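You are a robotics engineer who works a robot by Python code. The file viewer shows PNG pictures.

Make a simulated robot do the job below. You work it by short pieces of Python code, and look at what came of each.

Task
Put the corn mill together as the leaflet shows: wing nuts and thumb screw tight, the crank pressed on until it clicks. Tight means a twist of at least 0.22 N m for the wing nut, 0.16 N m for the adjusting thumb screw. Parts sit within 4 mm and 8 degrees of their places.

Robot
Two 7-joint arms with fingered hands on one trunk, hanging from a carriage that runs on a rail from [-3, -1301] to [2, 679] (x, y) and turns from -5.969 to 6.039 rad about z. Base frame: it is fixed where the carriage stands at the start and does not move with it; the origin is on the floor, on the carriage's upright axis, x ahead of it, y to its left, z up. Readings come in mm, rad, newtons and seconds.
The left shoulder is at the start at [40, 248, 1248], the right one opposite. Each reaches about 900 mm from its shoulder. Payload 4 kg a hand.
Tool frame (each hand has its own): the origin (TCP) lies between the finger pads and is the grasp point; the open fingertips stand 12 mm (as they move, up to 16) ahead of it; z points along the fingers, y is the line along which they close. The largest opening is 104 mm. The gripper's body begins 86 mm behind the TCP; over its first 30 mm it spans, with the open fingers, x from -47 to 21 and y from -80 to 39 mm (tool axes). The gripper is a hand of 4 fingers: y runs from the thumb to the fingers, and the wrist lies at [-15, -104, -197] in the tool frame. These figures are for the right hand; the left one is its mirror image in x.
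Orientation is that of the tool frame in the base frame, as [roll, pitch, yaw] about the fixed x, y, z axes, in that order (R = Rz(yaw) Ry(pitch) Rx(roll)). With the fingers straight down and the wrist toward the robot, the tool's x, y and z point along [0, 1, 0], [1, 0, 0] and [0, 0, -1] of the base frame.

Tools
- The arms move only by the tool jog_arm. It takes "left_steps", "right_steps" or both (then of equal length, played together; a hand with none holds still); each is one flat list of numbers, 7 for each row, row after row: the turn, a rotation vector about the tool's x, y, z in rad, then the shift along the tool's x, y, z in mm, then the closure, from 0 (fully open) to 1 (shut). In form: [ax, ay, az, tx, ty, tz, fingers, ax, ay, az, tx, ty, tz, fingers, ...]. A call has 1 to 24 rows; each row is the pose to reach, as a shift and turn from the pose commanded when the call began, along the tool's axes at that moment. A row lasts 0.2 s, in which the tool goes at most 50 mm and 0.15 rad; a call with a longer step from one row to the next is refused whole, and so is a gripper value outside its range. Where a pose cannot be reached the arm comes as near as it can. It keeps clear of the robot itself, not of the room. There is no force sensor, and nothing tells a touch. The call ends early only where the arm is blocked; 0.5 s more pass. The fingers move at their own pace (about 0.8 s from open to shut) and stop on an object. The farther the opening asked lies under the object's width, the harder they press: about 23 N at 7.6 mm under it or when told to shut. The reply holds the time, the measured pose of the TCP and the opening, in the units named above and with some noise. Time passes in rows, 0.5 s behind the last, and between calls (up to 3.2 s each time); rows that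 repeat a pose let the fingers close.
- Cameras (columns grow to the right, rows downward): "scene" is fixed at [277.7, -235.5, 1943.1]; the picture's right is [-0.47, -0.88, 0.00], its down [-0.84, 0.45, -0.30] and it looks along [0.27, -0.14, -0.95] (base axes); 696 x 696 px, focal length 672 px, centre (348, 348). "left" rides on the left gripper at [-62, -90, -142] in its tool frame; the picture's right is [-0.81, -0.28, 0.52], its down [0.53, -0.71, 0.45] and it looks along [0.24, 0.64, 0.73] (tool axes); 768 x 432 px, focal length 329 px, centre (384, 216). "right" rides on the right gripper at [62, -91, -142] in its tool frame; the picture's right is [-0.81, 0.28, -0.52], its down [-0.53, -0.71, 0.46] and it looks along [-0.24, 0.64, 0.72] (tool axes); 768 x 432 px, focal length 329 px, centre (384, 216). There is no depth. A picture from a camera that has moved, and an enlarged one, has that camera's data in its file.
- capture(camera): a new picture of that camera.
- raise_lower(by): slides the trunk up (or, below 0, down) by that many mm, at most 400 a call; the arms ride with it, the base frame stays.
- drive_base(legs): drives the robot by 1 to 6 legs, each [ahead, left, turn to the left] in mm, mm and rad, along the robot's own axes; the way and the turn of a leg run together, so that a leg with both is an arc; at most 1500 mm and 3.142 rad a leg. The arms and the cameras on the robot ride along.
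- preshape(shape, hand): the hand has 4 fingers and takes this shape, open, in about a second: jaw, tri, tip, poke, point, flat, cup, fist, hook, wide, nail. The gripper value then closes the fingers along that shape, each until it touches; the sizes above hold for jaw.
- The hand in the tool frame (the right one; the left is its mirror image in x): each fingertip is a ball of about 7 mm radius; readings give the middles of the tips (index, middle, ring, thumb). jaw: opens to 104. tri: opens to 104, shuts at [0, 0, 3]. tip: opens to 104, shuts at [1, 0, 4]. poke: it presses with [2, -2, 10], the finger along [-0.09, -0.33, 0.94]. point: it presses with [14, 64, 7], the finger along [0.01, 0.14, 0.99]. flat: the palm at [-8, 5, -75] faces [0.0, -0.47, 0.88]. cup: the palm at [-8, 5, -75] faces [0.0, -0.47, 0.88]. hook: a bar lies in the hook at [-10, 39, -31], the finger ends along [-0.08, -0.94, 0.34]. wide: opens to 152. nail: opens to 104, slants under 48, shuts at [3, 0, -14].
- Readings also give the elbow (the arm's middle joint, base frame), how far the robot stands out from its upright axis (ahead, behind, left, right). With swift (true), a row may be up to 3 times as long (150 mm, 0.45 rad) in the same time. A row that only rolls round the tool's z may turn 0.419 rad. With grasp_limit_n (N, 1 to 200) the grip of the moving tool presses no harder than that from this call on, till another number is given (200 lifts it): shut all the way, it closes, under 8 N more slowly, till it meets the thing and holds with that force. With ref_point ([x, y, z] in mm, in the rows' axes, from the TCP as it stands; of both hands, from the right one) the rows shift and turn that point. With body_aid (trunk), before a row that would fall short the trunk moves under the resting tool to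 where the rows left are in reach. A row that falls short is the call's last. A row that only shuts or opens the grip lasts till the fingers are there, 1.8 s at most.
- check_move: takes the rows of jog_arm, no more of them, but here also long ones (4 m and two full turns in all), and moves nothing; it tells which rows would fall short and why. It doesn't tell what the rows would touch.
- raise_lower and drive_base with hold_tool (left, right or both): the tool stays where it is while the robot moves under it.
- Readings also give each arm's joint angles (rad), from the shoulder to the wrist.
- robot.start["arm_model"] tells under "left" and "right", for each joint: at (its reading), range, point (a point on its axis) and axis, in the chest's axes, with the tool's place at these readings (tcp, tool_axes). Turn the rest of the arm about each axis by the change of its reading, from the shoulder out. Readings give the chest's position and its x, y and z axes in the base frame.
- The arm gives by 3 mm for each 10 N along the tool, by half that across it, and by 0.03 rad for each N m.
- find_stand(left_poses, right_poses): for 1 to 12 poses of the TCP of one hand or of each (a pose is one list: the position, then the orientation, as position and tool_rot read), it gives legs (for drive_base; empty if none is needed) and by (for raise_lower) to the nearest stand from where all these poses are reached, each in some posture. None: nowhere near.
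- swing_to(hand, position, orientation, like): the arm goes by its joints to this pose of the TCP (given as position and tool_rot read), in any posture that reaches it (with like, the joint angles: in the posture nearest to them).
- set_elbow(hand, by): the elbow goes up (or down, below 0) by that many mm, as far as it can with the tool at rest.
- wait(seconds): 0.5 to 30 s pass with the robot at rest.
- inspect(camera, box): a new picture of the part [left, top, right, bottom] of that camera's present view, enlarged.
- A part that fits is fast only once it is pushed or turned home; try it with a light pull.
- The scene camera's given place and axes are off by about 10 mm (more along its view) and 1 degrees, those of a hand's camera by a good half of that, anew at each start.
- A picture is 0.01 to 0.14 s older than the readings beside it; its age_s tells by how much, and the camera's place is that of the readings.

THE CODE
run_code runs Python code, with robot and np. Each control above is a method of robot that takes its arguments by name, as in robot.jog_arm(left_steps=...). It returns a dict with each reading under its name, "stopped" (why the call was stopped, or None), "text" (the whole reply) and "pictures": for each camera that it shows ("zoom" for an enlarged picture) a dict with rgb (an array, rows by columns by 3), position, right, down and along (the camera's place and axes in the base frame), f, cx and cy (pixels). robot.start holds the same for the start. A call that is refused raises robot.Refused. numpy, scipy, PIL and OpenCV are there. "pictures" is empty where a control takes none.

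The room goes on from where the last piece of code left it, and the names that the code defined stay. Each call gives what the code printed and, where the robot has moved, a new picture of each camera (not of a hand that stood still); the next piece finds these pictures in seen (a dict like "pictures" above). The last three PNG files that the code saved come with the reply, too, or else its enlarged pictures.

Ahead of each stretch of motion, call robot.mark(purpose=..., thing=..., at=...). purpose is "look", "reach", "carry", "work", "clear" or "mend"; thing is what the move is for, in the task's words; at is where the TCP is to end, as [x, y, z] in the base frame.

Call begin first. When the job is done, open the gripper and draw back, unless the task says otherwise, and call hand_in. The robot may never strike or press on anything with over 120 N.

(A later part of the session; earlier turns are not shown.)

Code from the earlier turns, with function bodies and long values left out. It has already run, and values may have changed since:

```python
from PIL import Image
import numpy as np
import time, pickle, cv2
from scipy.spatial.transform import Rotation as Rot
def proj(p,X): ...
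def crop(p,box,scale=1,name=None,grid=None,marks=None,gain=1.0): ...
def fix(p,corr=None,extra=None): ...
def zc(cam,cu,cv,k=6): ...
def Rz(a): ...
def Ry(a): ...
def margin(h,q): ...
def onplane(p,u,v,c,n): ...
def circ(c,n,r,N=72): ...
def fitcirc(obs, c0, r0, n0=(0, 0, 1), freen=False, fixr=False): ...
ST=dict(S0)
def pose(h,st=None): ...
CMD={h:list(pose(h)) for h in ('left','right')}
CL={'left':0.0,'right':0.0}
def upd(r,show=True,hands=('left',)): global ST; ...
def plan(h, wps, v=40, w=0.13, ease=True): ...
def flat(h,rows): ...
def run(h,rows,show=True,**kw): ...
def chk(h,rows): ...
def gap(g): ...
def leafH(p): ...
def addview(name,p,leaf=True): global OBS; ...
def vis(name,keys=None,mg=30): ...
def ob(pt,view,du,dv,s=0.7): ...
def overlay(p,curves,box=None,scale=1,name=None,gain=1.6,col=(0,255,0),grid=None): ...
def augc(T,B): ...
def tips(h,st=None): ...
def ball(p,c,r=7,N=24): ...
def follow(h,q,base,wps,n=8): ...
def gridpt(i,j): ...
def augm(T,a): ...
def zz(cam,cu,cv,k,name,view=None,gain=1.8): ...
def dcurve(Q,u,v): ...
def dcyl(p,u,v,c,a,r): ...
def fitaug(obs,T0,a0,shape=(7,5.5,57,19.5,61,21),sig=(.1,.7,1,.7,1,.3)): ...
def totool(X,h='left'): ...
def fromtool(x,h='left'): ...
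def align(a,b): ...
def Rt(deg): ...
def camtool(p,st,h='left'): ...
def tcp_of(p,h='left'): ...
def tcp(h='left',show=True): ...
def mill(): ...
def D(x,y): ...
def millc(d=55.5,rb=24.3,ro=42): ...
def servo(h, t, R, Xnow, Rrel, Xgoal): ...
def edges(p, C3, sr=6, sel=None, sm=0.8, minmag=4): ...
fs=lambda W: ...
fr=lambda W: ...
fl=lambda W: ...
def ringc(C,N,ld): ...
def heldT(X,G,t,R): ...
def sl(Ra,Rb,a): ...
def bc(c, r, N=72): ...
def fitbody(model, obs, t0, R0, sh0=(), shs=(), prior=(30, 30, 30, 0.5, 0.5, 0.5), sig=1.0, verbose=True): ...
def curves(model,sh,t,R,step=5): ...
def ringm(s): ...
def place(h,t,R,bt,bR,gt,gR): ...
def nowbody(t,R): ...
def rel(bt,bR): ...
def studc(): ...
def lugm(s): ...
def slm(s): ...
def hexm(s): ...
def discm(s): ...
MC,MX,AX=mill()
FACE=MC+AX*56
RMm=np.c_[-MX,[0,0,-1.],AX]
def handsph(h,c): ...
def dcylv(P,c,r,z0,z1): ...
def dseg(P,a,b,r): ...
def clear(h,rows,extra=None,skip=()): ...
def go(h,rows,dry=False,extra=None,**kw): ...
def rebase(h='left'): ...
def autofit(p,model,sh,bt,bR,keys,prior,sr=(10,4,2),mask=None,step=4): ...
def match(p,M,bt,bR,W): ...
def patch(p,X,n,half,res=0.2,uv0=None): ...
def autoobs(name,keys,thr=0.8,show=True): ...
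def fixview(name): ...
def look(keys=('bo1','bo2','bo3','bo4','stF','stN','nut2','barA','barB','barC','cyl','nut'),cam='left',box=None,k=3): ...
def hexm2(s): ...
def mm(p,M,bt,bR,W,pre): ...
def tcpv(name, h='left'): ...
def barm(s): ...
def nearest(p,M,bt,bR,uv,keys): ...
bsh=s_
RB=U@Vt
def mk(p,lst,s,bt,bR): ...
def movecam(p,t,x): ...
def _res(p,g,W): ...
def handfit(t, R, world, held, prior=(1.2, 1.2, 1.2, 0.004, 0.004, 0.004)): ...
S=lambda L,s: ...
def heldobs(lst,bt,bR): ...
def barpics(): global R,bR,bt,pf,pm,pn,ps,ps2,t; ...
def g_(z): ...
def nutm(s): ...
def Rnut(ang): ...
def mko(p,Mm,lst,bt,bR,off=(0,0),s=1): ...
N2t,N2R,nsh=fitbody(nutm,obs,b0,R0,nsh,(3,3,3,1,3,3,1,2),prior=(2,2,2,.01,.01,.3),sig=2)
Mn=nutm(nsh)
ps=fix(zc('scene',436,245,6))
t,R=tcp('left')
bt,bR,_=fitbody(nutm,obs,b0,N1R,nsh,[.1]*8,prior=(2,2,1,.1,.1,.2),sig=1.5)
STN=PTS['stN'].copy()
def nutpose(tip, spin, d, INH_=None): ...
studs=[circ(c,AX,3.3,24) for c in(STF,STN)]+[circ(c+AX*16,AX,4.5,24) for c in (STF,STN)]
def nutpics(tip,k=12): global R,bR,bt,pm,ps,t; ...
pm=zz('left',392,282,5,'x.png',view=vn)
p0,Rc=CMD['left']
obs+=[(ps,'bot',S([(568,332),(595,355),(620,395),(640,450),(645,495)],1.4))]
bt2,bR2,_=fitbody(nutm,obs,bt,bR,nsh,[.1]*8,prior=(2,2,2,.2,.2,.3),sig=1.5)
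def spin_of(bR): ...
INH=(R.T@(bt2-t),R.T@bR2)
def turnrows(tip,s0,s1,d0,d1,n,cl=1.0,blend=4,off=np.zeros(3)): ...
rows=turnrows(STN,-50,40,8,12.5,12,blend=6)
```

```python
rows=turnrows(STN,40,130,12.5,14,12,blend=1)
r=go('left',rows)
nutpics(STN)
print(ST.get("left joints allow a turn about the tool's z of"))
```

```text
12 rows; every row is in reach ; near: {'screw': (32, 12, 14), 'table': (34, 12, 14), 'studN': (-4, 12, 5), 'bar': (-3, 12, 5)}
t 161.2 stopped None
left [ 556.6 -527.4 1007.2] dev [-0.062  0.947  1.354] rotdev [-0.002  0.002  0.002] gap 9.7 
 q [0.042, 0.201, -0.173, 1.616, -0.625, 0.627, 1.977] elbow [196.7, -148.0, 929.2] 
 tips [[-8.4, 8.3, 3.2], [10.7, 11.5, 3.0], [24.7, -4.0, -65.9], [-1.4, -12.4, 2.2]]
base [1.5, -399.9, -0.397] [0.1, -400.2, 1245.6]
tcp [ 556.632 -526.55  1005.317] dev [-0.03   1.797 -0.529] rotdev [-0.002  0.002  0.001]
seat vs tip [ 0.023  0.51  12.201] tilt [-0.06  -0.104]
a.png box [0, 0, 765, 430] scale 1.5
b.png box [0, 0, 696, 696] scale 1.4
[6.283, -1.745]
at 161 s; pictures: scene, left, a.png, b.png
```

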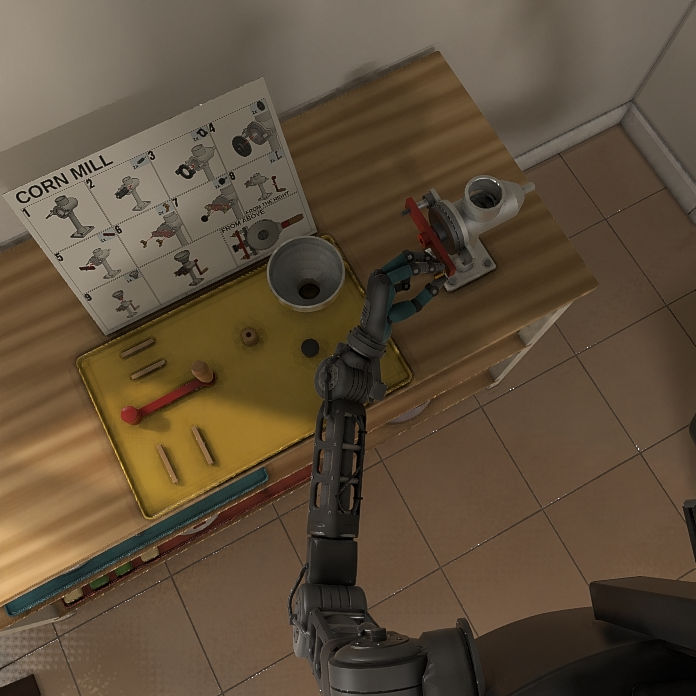

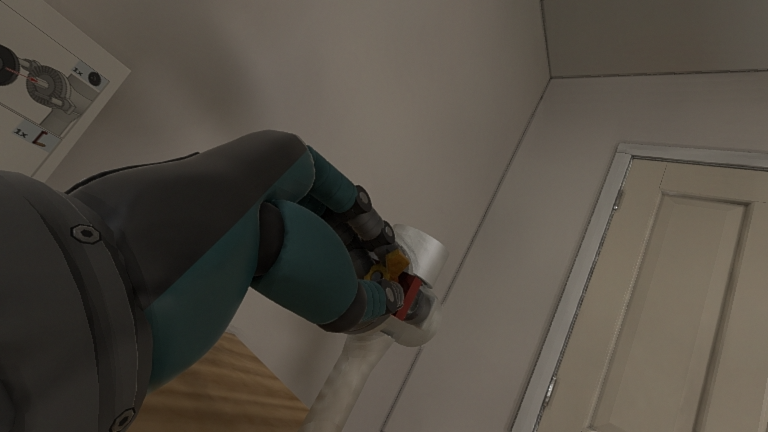

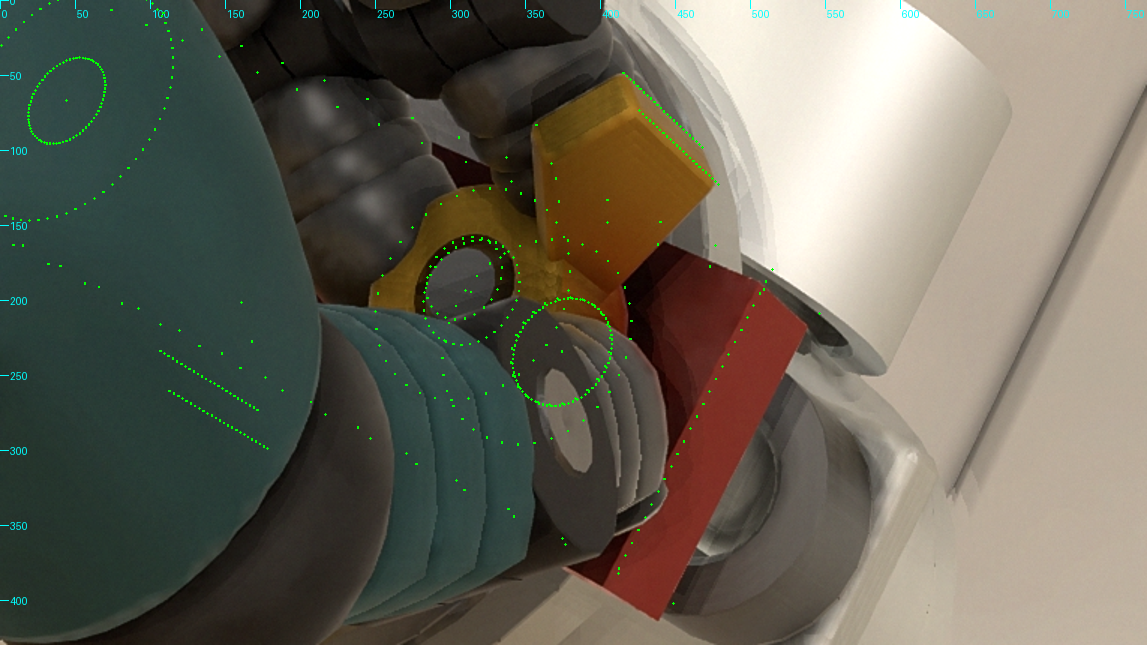

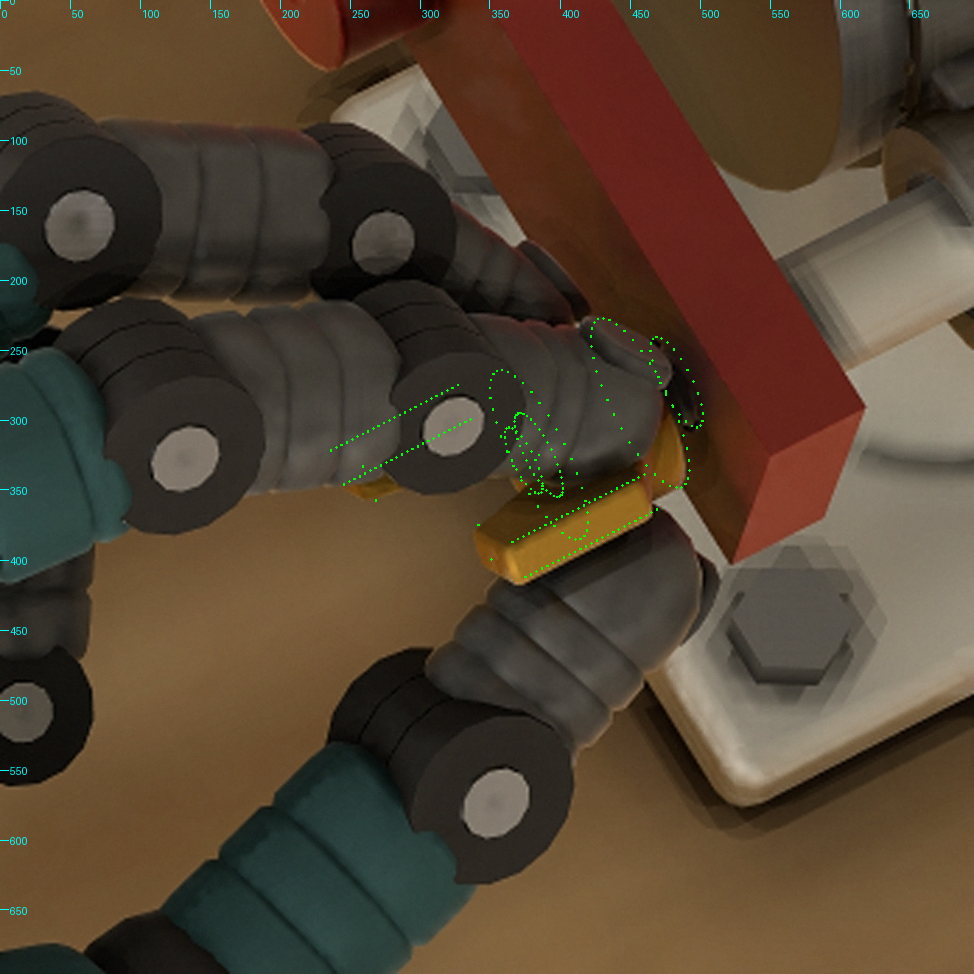

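```python
p0,Rc=CMD['left']
fd=np.array([0.09,-0.33,0.94]); fd/=np.linalg.norm(fd)
def Rpoke(spin): return RMm@Rz(np.radians(spin))@align(fd,np.array([0,0,1.]))
pk=STN-AX*30+RMm@np.array([17*np.cos(np.radians(-100)),17*np.sin(np.radians(-100)),0])
robot.mark(purpose='clear',thing='wing nut',at=[round(float(v),1) for v in pk])
pre=[(p0-AX*2,Rc,gap(28)),(p0-AX*3,Rc,gap(28)),(p0-AX*14,Rc,gap(28)),(p0-AX*30,Rc,gap(28))]
C0,L0=CMD['left'],CL['left']; CMD['left']=[pre[-1][0],Rc]; CL['left']=gap(28)
rows=pre+plan('left',[(pk-AX*6,Rpoke(80),gap(28))],v=40,w=0.14,ease=False)
CMD['left'],CL['left']=C0,L0
r=go('left',rows)
r=robot.preshape(shape='poke',hand='left'); upd(r); CL['left']=0
t,R=tcp('left')
pm=zz('left',400,270,3,'a.png',gain=1.8)
ps=fix(zc('scene',440,272,12)); overlay(ps,studs,[0,0,696,696],1.4,'b.png',grid=50)
```

```text
11 rows; every row is in reach ; near: {'screw': (30, 3, 14), 'table': (34, 4, 14), 'studN': (8, 1, 5), 'bar': (1, 1, 5)}
t 163.9 stopped None
left [ 563.1 -494.9 1022.4] dev [ 0.152 -3.186  0.688] rotdev [-0.004  0.003 -0.003] gap 30.8 
 q [-0.098, 0.374, -0.33, 2.126, -0.318, -0.492, 2.354] elbow [169.2, -86.1, 938.1] 
 tips [[-8.4, 21.1, 4.4], [8.9, 20.9, 2.2], [25.2, -6.7, -56.7], [0.1, -22.9, 2.9]]
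base [1.5, -399.9, -0.397] [-0.8, -401.4, 1245.5]
t 165.5 stopped None
left [ 563.9 -494.8 1020.9] dev [ 0.952 -3.086 -0.812] rotdev [-0.002 -0.001 -0.003] gap 0.0 
 q [-0.098, 0.375, -0.328, 2.126, -0.319, -0.489, 2.354] elbow [169.2, -86.1, 938.1] 
 tips [[-2.0, 3.4, 4.0], [9.5, -3.7, -44.4], [24.7, -7.0, -50.3], [-11.3, 1.3, -38.6]]
base [1.5, -399.9, -0.397] [-0.6, -401.2, 1245.5]
tcp [ 563.337 -493.845 1022.878] dev [ 0.389 -2.132  1.167] rotdev [-0.003  0.001 -0.001]
b.png box [0, 0, 696, 696] scale 1.4
at 165 s; pictures: scene, left, a.png, b.png
```

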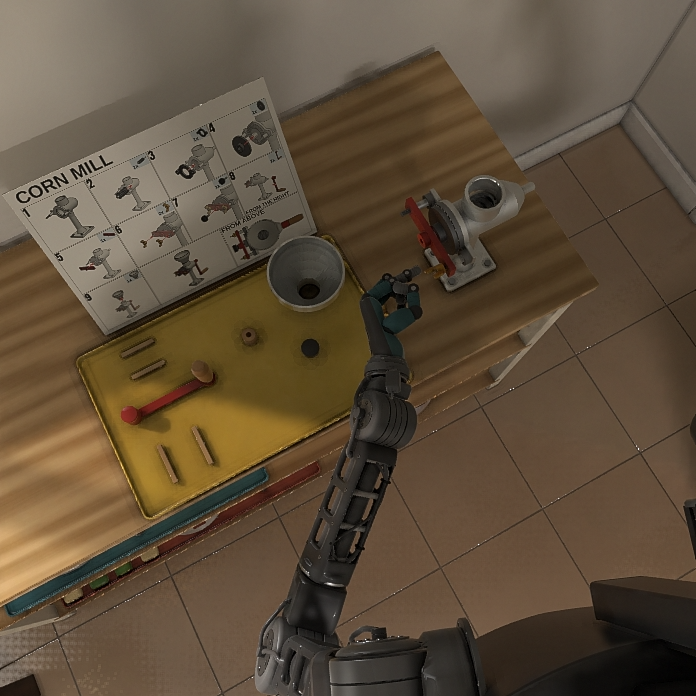

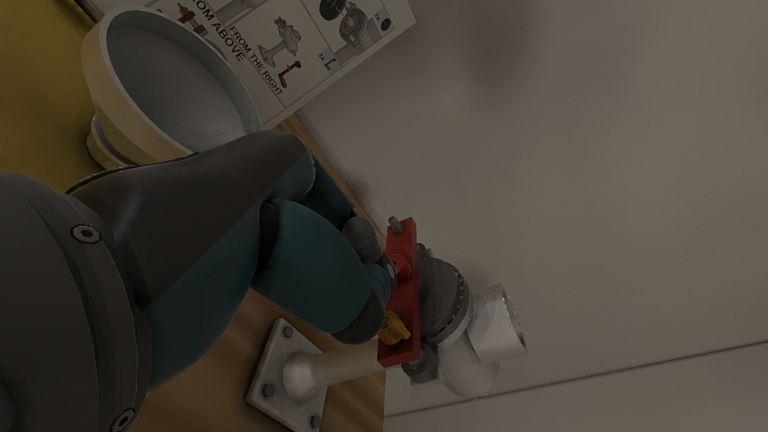

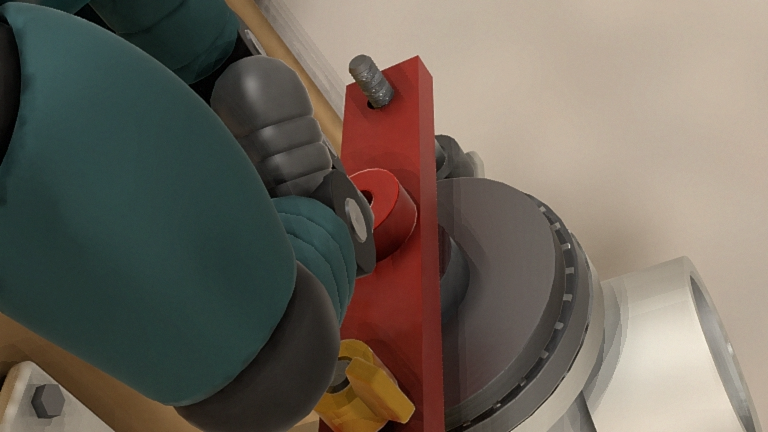

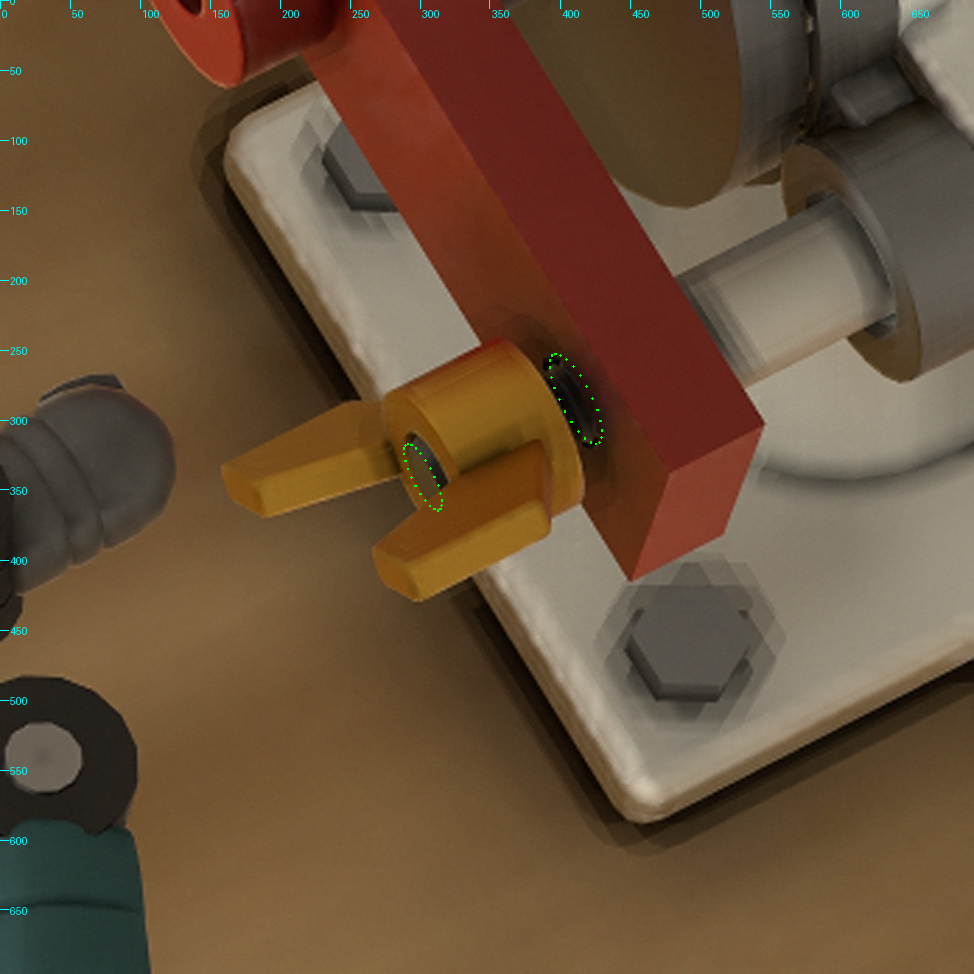

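```python
def nutbody(tip,d,th):
    y=RMm@np.array([np.cos(np.radians(th)),np.sin(np.radians(th)),0]); return tip+AX*(d-10.6),np.c_[np.cross(y,AX),y,AX]
_hub=np.r_[bc((0,0,0),8.48,32),bc((0,0,10.6),8.48,32)]
_w=[np.array([[sx*1.85,sy*r_,z_] for sx in(-1,1) for r_,z_ in((20.8,-11.7),(13.1,-11.7),(20.8,1.8),(7,0),(7.5,8.6))]) for sy in(-1,1)]
def nutmask(p,bt,bR,ss=4):
    m=np.zeros(p['rgb'].shape[:2],np.uint8)
    for P in [_hub]+_w:
        Q=proj(p,P@bR.T+bt)-0.5; hl=cv2.convexHull(Q.astype(np.float32))[:,0]
        cv2.fillConvexPoly(m,np.round(hl*16).astype(np.int32),255,cv2.LINE_AA,4)
    return m/255.
def ymask(p):
    hsv=cv2.cvtColor(cv2.GaussianBlur(p['rgb'],(0,0),1.0).astype(np.float32)/255,cv2.COLOR_RGB2HSV)
    y=(hsv[...,0]>25)&(hsv[...,0]<52)&(hsv[...,1]>0.66)
    g=(hsv[...,1]<0.33)&(hsv[...,2]<0.42)|((hsv[...,0]>120)&(hsv[...,0]<220))
    return y,g
from scipy.optimize import minimize
def nutfit(tip,d0=None,th0=None,name='b.png',k=12,free=False):
    sc=fix(dict(robot.capture(camera='scene')['pictures']['scene'],cam='scene')); u,v=proj(sc,tip)[0]
    p=fix(zc('scene',u,v,k)); y,g=ymask(p)
    Wt=np.where(y,1.0,np.where(g,0.0,-1.0))
    def cost(x):
        bt,bR=nutbody(tip+MX*(x[2] if len(x)>2 else 0),x[0],x[1]); return -(nutmask(p,bt,bR)*Wt).sum()
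    cand=[(cost((d,th)),d,th) for d in ((10,12,14,16) if d0 is None else (d0,)) for th in (range(0,180,10) if th0 is None else (th0,))]
    _,d,th=min(cand); s=minimize(cost,[d,th,0],method='Nelder-Mead',options=dict(initial_simplex=np.array([[d,th,0],[d+.8,th,0],[d,th+5,0],[d,th,.5]]),xatol=.02,fatol=1))
    bt,bR=nutbody(tip+MX*s.x[2],s.x[0],s.x[1]); print('nut depth %.2f angle %.1f side %.2f'%tuple(s.x),'score',round(-s.fun/nutmask(p,bt,bR).sum(),2))
    overlay(p,curves(nutm,nsh,bt,bR),[120,120,576,576],2,name)
    return s.x[0],s.x[1],p
d,th,ps=nutfit(STN)
y,g=ymask(ps); Image.fromarray((y*255+g*100).clip(0,255).astype('uint8')).save('c.png')
print(t+R@np.array(ST['left_fingertips'][0]),(t+R@np.array(ST['left_fingertips'][0])-STN)@RMm)
```

```text
nut depth 11.38 angle 128.7 side -0.02 score 0.85
b.png box [120, 120, 576, 576] scale 2
[ 568.16  -496.315 1024.364] [ -8.177 -19.394 -31.414]
at 165 s; pictures: b.png, c.png
```

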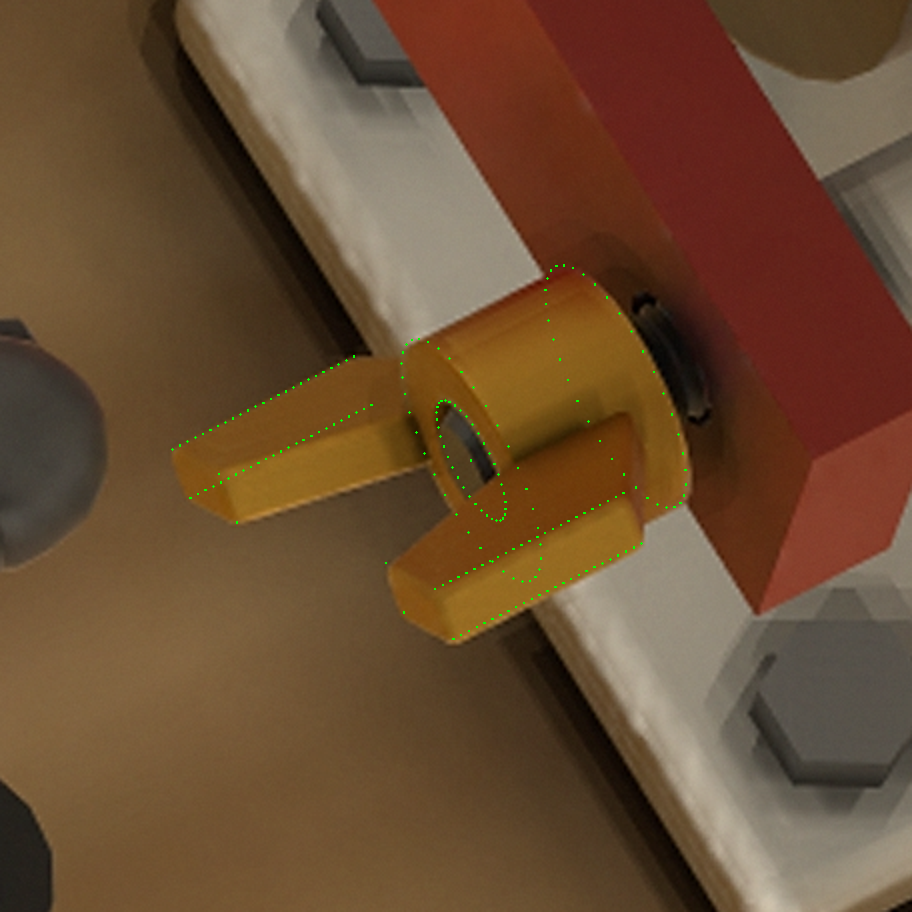

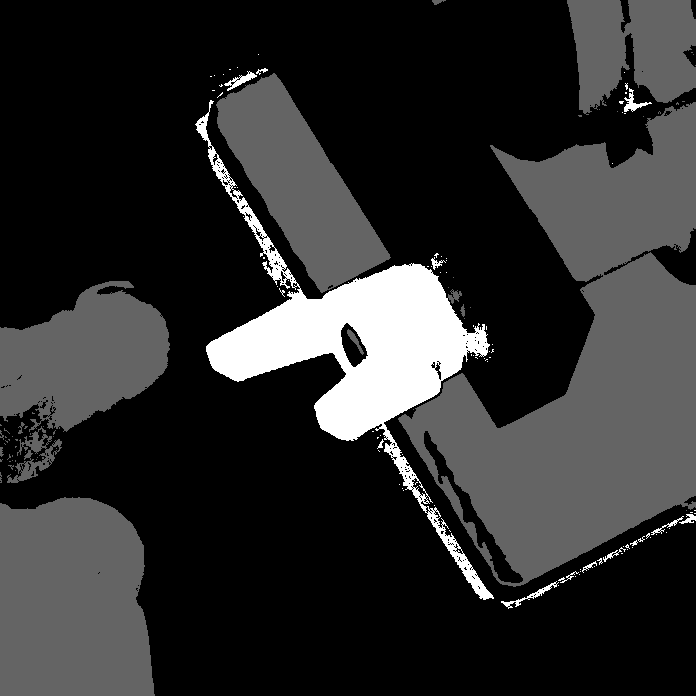

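```python
ps=fix(zc('scene',420,272,12))
overlay(ps,[ball(ps,t+R@np.array([-2.0,3.4,4.0]),7,36),ball(ps,t+R@np.array([-2.0,2.0,4.0]),0.3,6),(t+R@np.array([-2,-2,10.]))[None],np.linspace(t+R@np.array([-2.0,3.4,4.0]),t+R@(np.array([-2.0,3.4,4.0])-25*fd),12)],[0,100,500,600],2,'b.png',grid=50)
print(t,R)
```

```text
b.png box [0, 100, 500, 600] scale 2
[ 563.337 -493.845 1022.878] [[-0.159  0.928  0.337]
 [-0.093  0.326 -0.941]
 [-0.983 -0.181  0.034]]
at 165 s; pictures: b.png
```

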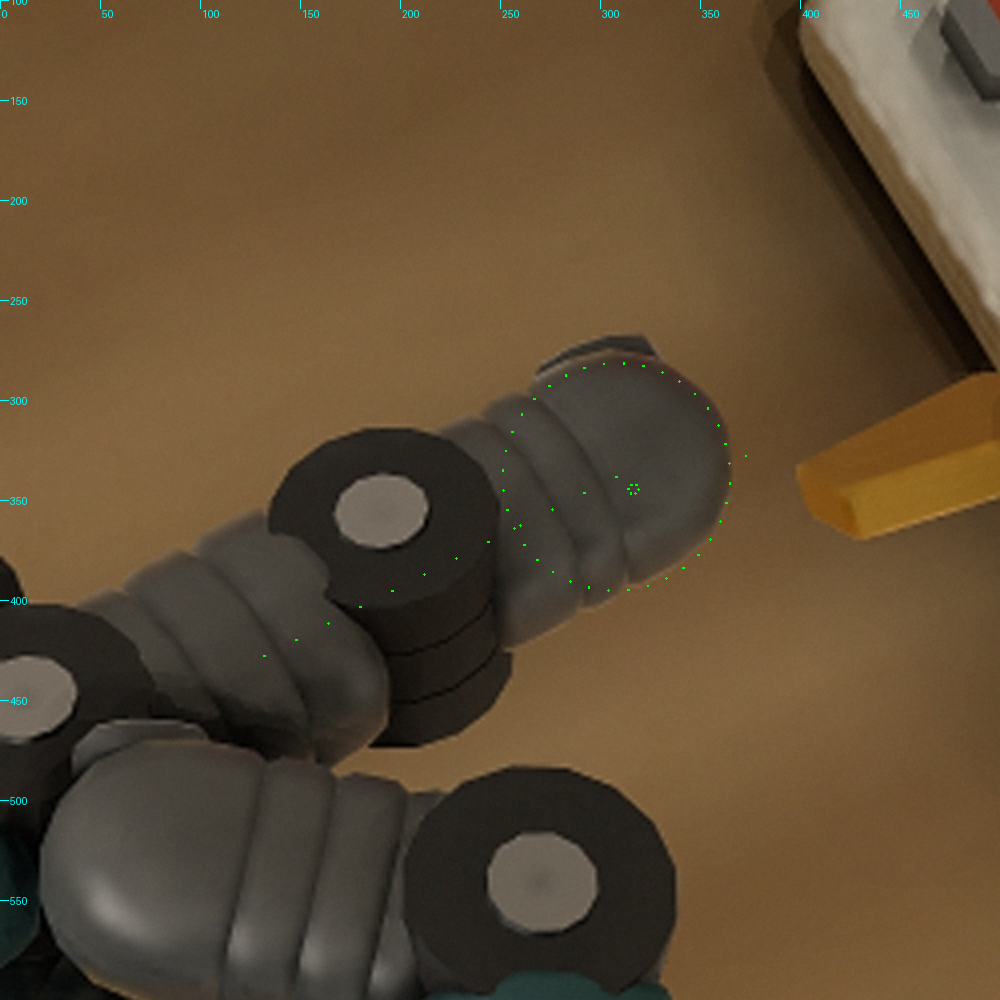

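```python
TIPB=np.array([-2,3.5,4.0])
def fingerpose(tip,th,dball,spin=80,r_=17.0,off=np.zeros(3)):
    Rt_=RMm@Rz(np.radians(spin)); c=tip+RMm@np.array([r_*np.cos(np.radians(th)),r_*np.sin(np.radians(th)),dball])
    return c-Rt_@TIPB+off,Rt_
pa,Ra=fingerpose(STN,-108,-22); pb,_=fingerpose(STN,-108,-3)
robot.mark(purpose='work',thing='wing nut',at=[round(float(v),1) for v in pb])
rows=plan('left',[(pa,Ra,0.0)],v=20,w=0.13,ease=False)+[(fingerpose(STN,-108,-12)[0],Ra,0.0),(pb,Ra,0.0)]
rows+=[(fingerpose(STN,a,-2.8+1.2*(a+82)/360,r_=17.3)[0],Ra,0.0) for a in np.linspace(-108,278,15)[1:]]
print(len(rows))
r=go('left',rows)
t,R=tcp('left'); f_=(t+R@np.array(ST['left_fingertips'][0])-STN)@RMm; print('finger r',np.hypot(*f_[:2]),'th',np.degrees(np.arctan2(f_[1],f_[0])),'d',f_[2])
d,th,ps=nutfit(STN)
```

```text
19
19 rows; every row is in reach ; near: {'studF': (22, 16, 4), 'studN': (27, 9, 4), 'bar': (4, 19, 5)}
t 169.8 stopped None
left [ 553.7 -522.3 1020.9] dev [-0.006 -0.213  0.16 ] rotdev [-0.002 -0.004  0.003] gap 0.0 
 q [0.164, 0.742, -0.557, 2.03, 0.08, -0.29, 2.346] elbow [271.9, -20.1, 1000.4] 
 tips [[-2.1, -0.2, 3.6], [9.3, -3.5, -47.1], [25.1, -7.9, -55.4], [-6.3, -3.0, -40.4]]
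base [1.5, -399.9, -0.397] [-0.3, -401.2, 1244.7]
tcp [ 553.753 -523.836 1022.279] dev [ 0.047 -1.75   1.539] rotdev [-0.002 -0.002  0.001]
finger r 20.320323937826156 th -72.87739854242894 d -0.25506806136576887
nut depth 12.97 angle 126.5 side -1.64 score 0.15
b.png box [120, 120, 576, 576] scale 2
at 170 s; pictures: scene, left, b.png
```

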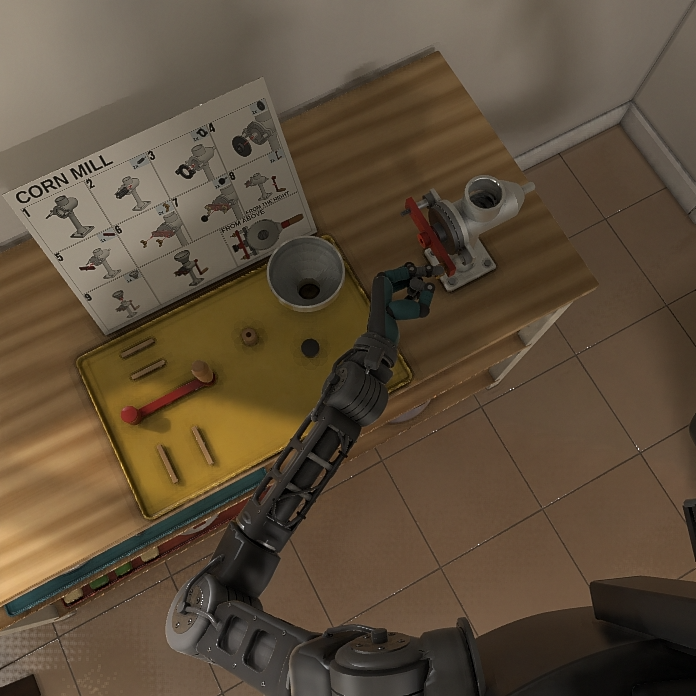

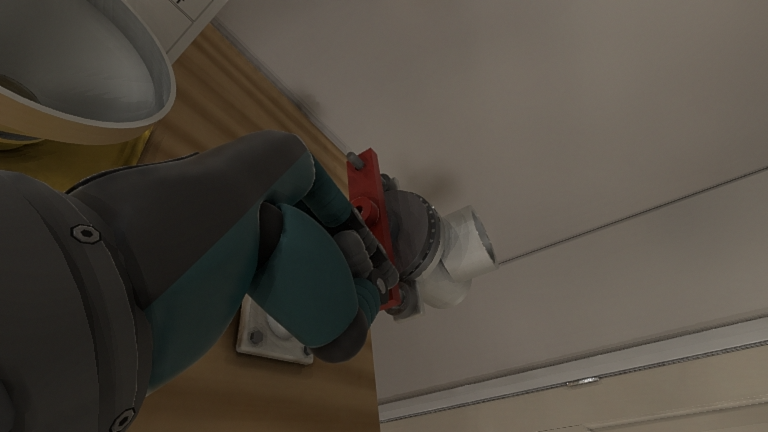

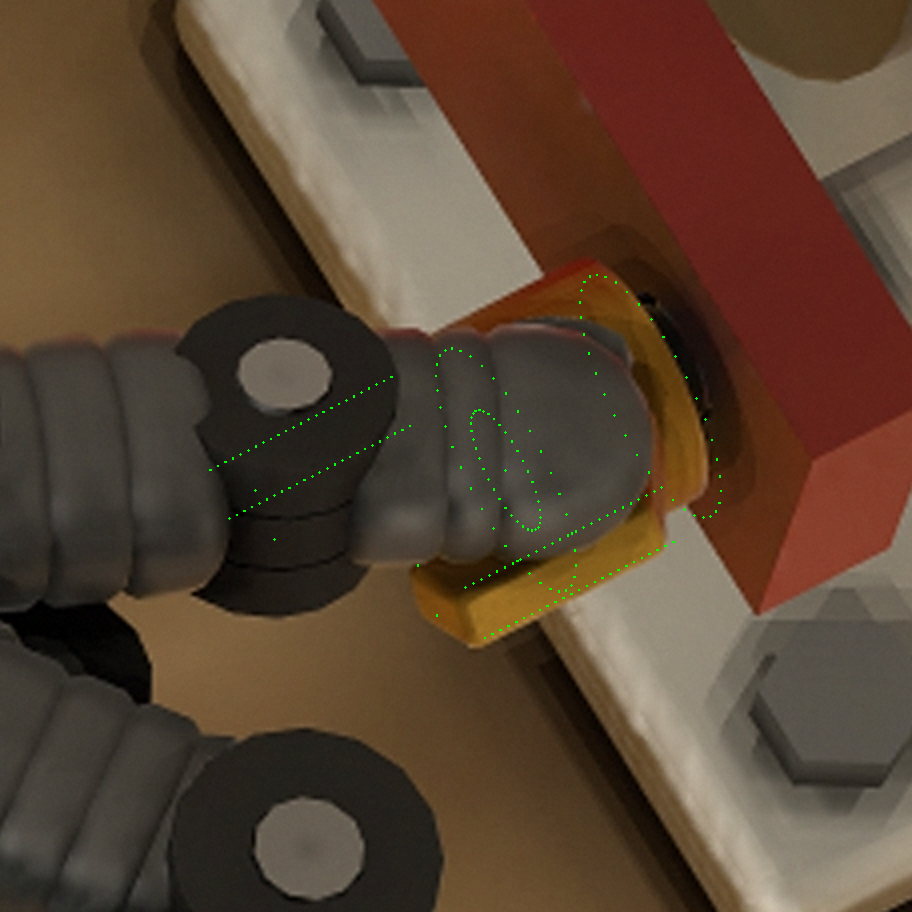

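```python
def ymask(p):
    hsv=cv2.cvtColor(cv2.GaussianBlur(p['rgb'],(0,0),1.0).astype(np.float32)/255,cv2.COLOR_RGB2HSV)
    y=(hsv[...,0]>22)&(hsv[...,0]<52)&(hsv[...,1]>0.7)&(hsv[...,2]>0.2)
    g=((hsv[...,1]<0.45)&(hsv[...,2]<0.36))|((hsv[...,0]>120)&(hsv[...,0]<220))|(hsv[...,2]<0.2)
    return y,g
NP=[]
def nutfit(tip,d0=None,th0=None,name='b.png',k=12):
    sc=fix(dict(robot.capture(camera='scene')['pictures']['scene'],cam='scene')); u,v=proj(sc,tip)[0]
    p=fix(zc('scene',u,v,k)); y,g=ymask(p); NP.append(p)
    Wt=np.where(y,1.0,np.where(g,0.0,-1.0))
    def cost(x):
        bt,bR=nutbody(tip,x[0],x[1]); return -(nutmask(p,bt,bR)*Wt).sum()
    cand=[(cost((d,th)),d,th) for d in ((10,12,14,16) if d0 is None else (d0,)) for th in (range(0,180,10) if th0 is None else (th0,))]
    _,d,th=min(cand); s=minimize(cost,[d,th],method='Nelder-Mead',options=dict(initial_simplex=np.array([[d,th],[d+.8,th],[d,th+5]]),xatol=.02,fatol=1))
    bt,bR=nutbody(tip,s.x[0],s.x[1]); print('nut depth %.2f angle %.1f'%tuple(s.x),'score',round(-s.fun/nutmask(p,bt,bR).sum(),2))
    overlay(p,curves(nutm,nsh,bt,bR),[120,120,576,576],2,name)
    return s.x[0],s.x[1],p
d,th,ps=nutfit(STN,12.6,130)
y,g=ymask(ps); Image.fromarray((y*255+g*100).clip(0,255).astype('uint8')).save('c.png')
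```

```text
nut depth 12.66 angle 131.0 score 0.16
b.png box [120, 120, 576, 576] scale 2
at 170 s; pictures: b.png, c.png
```

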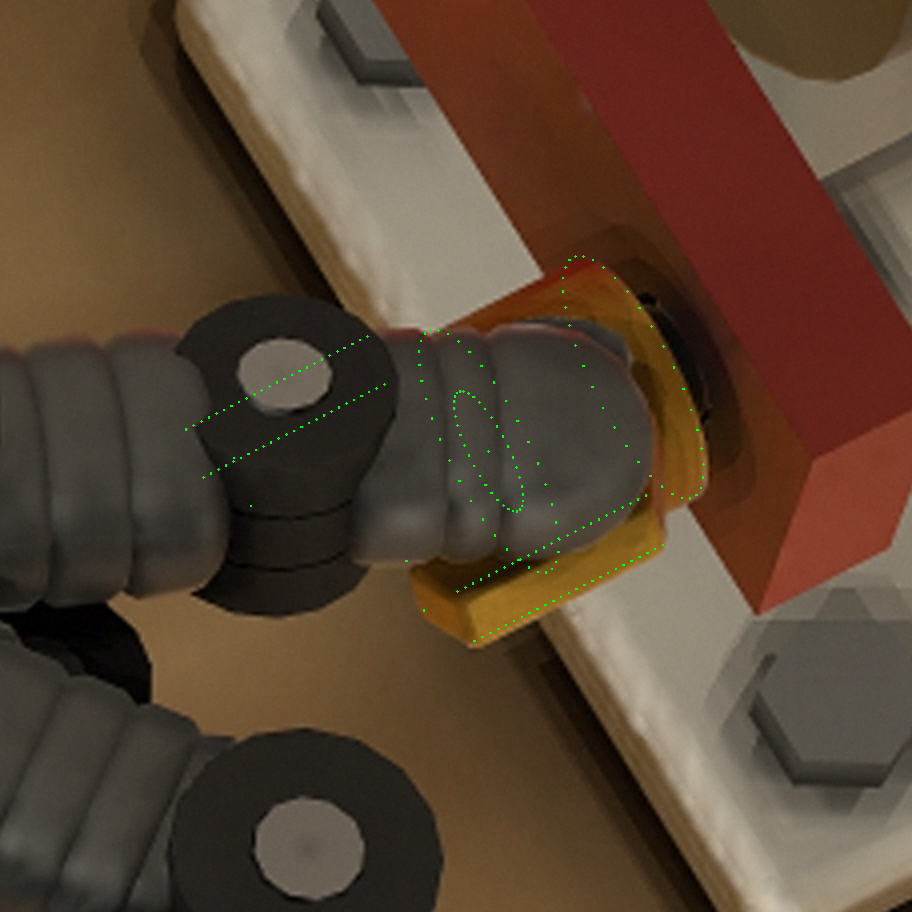

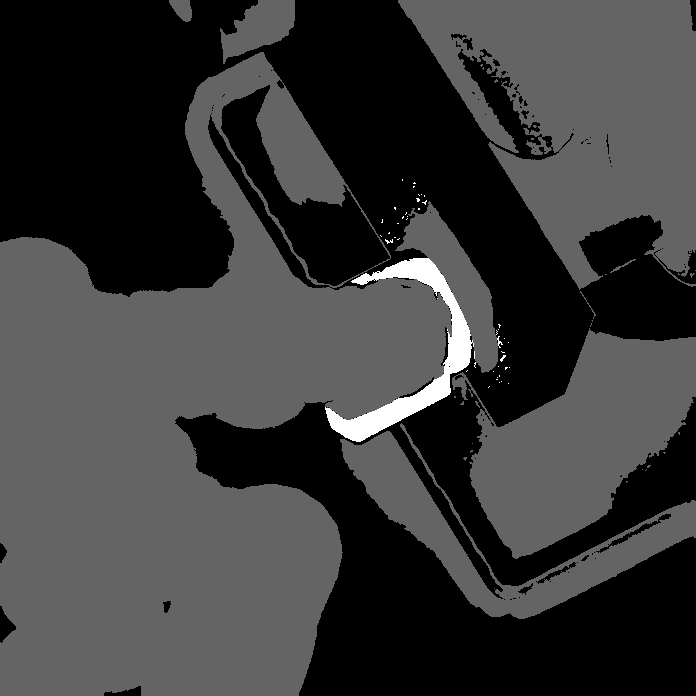

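```python
TIPB=np.array([-2.3,0.0,3.6])
def spinrows(tip,a0,a1,d0,step=36,r_=17.4,spin=80):
    n=int(np.ceil(abs(a1-a0)/step-1e-6)); return [fingerpose(tip,a,d0-14+1.25*(a-a0)/360,spin,r_)+(0.0,) for a in np.linspace(a0,a1,n+1)[1:]]
def fing(tip):
    global t,R
    t,R=tcp('left'); tp=np.array(ST['left_fingertips'][0]); f_=(t+R@tp-tip)@RMm; print('finger r %.1f th %.1f d %.1f'%(np.hypot(*f_[:2]),np.degrees(np.arctan2(f_[1],f_[0])),f_[2]),'tip in tool',tp)
r=go('left',spinrows(STN,-76,788,12.66))
fing(STN); d,th,ps=nutfit(STN,15.6,98)
```

```text
24 rows; every row is in reach ; near: {'studF': (18, 7, 4), 'studN': (30, 22, 4), 'bar': (1, 22, 4)}
t 175.4 stopped None
left [ 551.8 -526.4  989.1] dev [-1.179 -0.655  2.528] rotdev [-0.002 -0.004  0.001] gap 0.0 
 q [0.129, 0.688, -0.562, 1.953, 0.024, -0.216, 2.334] elbow [258.8, -29.6, 988.7] 
 tips [[-3.6, -7.5, -0.2], [9.3, -3.5, -47.1], [25.1, -7.9, -55.4], [-6.3, -3.0, -40.4]]
base [1.5, -399.9, -0.397] [-0.7, -399.5, 1244.9]
tcp [ 554.096 -527.242  990.051] dev [ 1.117 -1.497  3.48 ] rotdev [-0.001 -0.005  0.001]
finger r 16.1 th 38.8 d -0.6 tip in tool [-3.6 -7.5 -0.2]
nut depth 16.40 angle 94.7 score 0.45
b.png box [120, 120, 576, 576] scale 2
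at 175 s; pictures: scene, left, b.png
```

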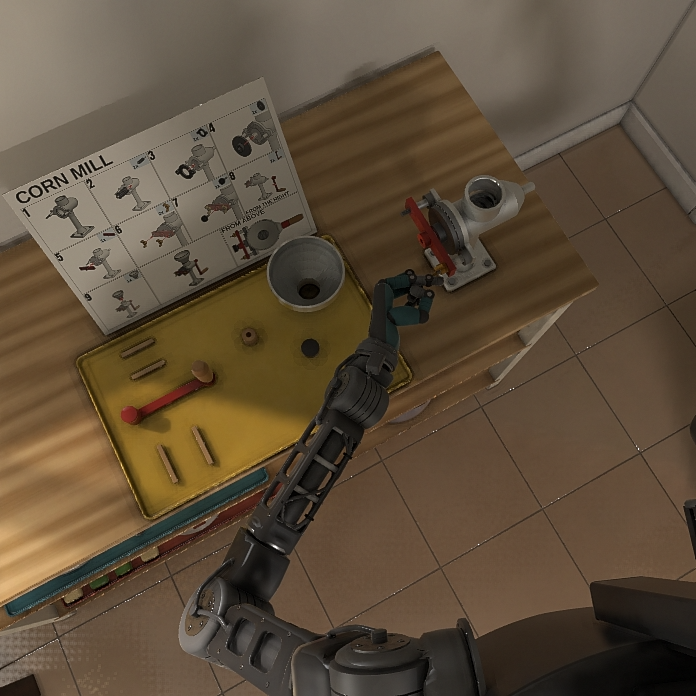

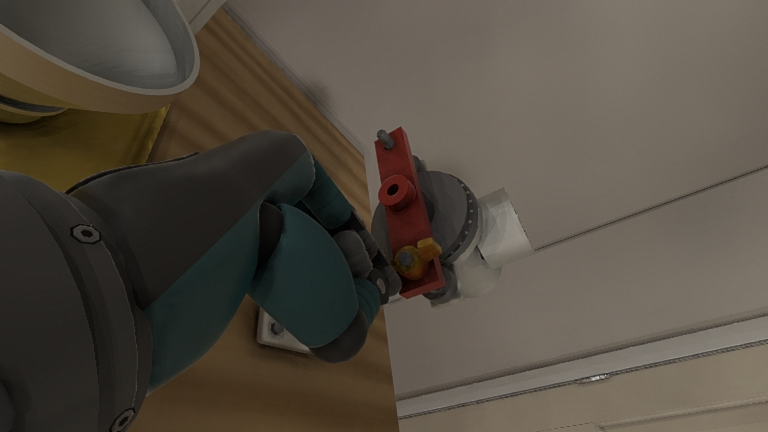

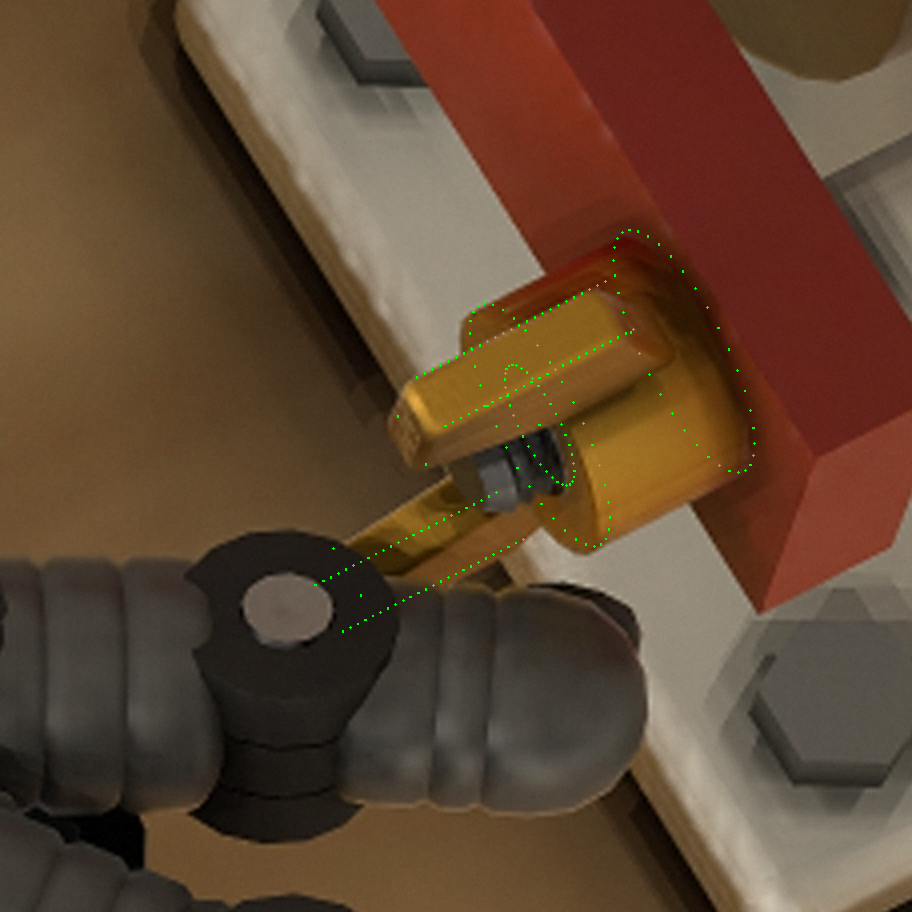

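```python
bt,bR=nutbody(STN,15.66,95)
pm=fix(zc('left',410,258,8)); overlay(pm,curves(nutm,nsh,bt,bR),[0,0,768,432],1.5,'a.png',gain=2)
overlay(ps,curves(nutm,nsh,bt,bR)+curves(barm,bsh,FACE-50*AX+[0,0,-1],RB),[250,180,576,460],3.2,'b.png',gain=2.2)
crop(ps,[250,180,576,460],3.2,'c.png',gain=2.6)
```

```text
a.png box [0, 0, 768, 432] scale 1.5
b.png box [250, 180, 576, 460] scale 3.2
at 175 s; pictures: a.png, b.png, c.png
```

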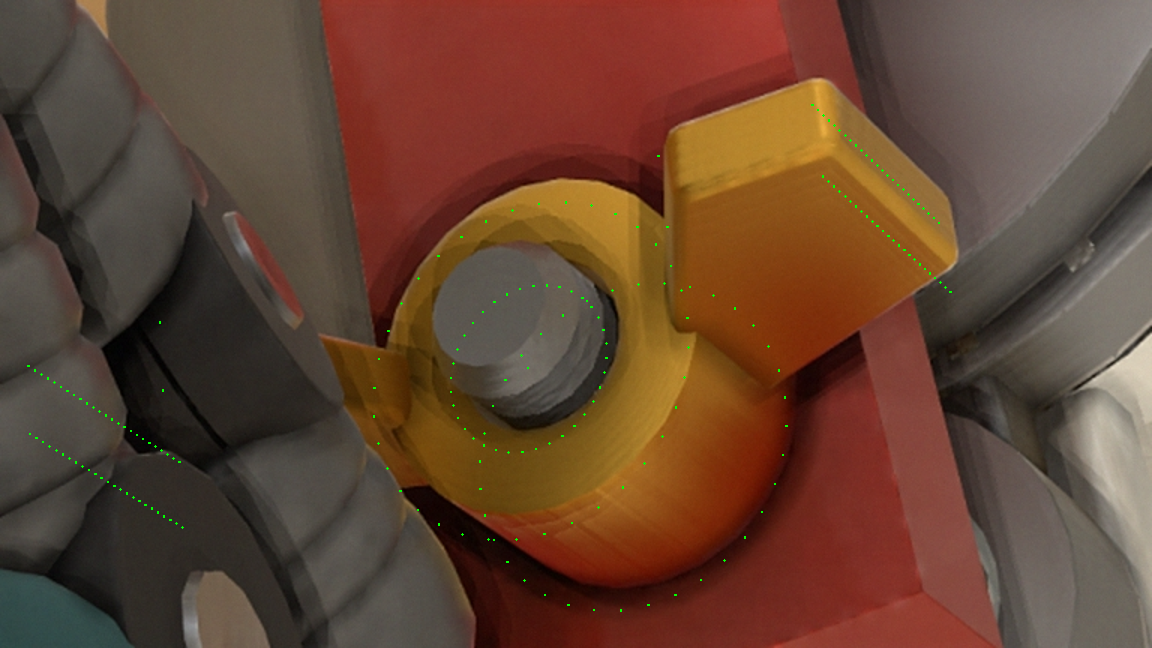

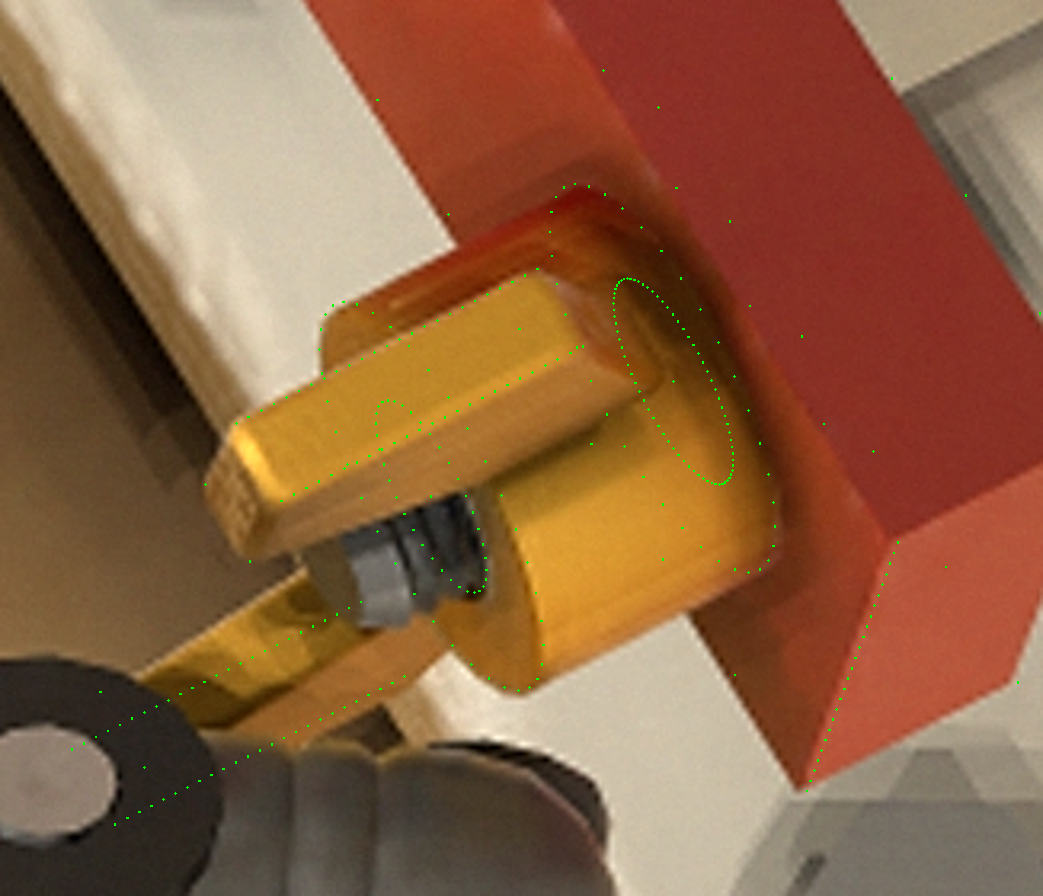

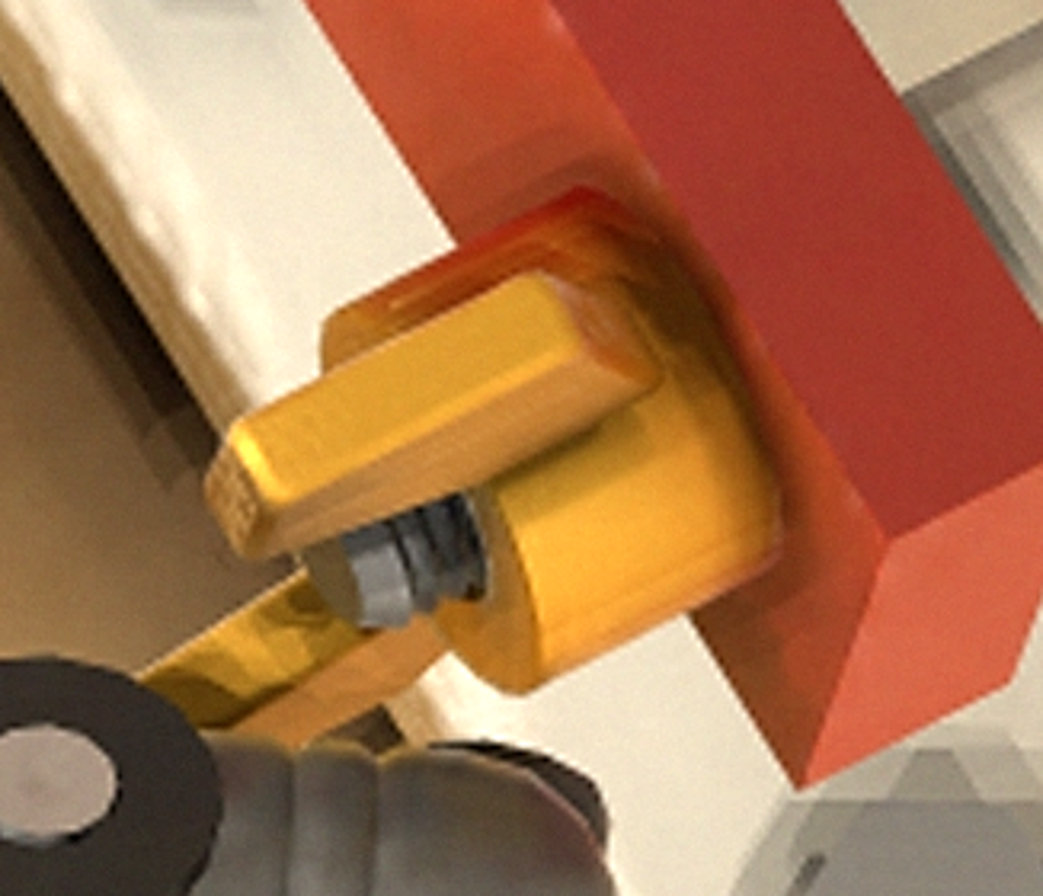

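```python
r=go('left',spinrows(STN,788,818,15.66,step=15,r_=17.0),grasp_limit_n=200)
def wing(tip,d,th,name='b.png'):
    # wing angle with the depth tied to the thread
    sc=fix(dict(robot.capture(camera='scene')['pictures']['scene'],cam='scene')); u,v=proj(sc,tip)[0]
    p=fix(zc('scene',u,v,12)); y,g=ymask(p); NP.append(p); Wt=np.where(y,1.0,np.where(g,0.0,-1.0))
    A=np.arange(th-60,th+100,1.0); c=[(nutmask(p,*nutbody(tip,d+1.25*(a-th)/360,a))*Wt).sum() for a in A]; a=A[int(np.argmax(c))]; dd=d+1.25*(a-th)/360
    print('wing',a,'depth %.2f'%dd); overlay(p,curves(nutm,nsh,*nutbody(tip,dd,a)),[120,120,576,576],2,name,gain=2); return dd,a
fing(STN); d,th=wing(STN,15.66,95)
```

```text
2 rows; every row is in reach ; near: {'bar': (9, 1, 4)}
t 176.4 stopped None
left [ 559.4 -525.8  986.8] dev [-2.463  0.075  0.93 ] rotdev [-0.002 -0.004  0.001] gap 0.0 
 q [0.15, 0.689, -0.572, 1.927, 0.037, -0.202, 2.332] elbow [266.9, -32.6, 988.7] 
 tips [[-4.0, -7.9, -1.2], [9.3, -3.5, -47.1], [25.1, -7.9, -55.4], [-6.3, -3.0, -40.4]]
base [1.5, -399.9, -0.397] [-0.8, -399.5, 1244.9]
tcp [ 560.085 -527.701  988.127] dev [-1.778 -1.826  2.257] rotdev [-0.002 -0.002 -0.   ]
finger r 13.5 th 59.1 d -1.2 tip in tool [-4.  -7.9 -1.2]
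wing 114.0 depth 15.73
b.png box [120, 120, 576, 576] scale 2
at 176 s; pictures: scene, left, b.png
```

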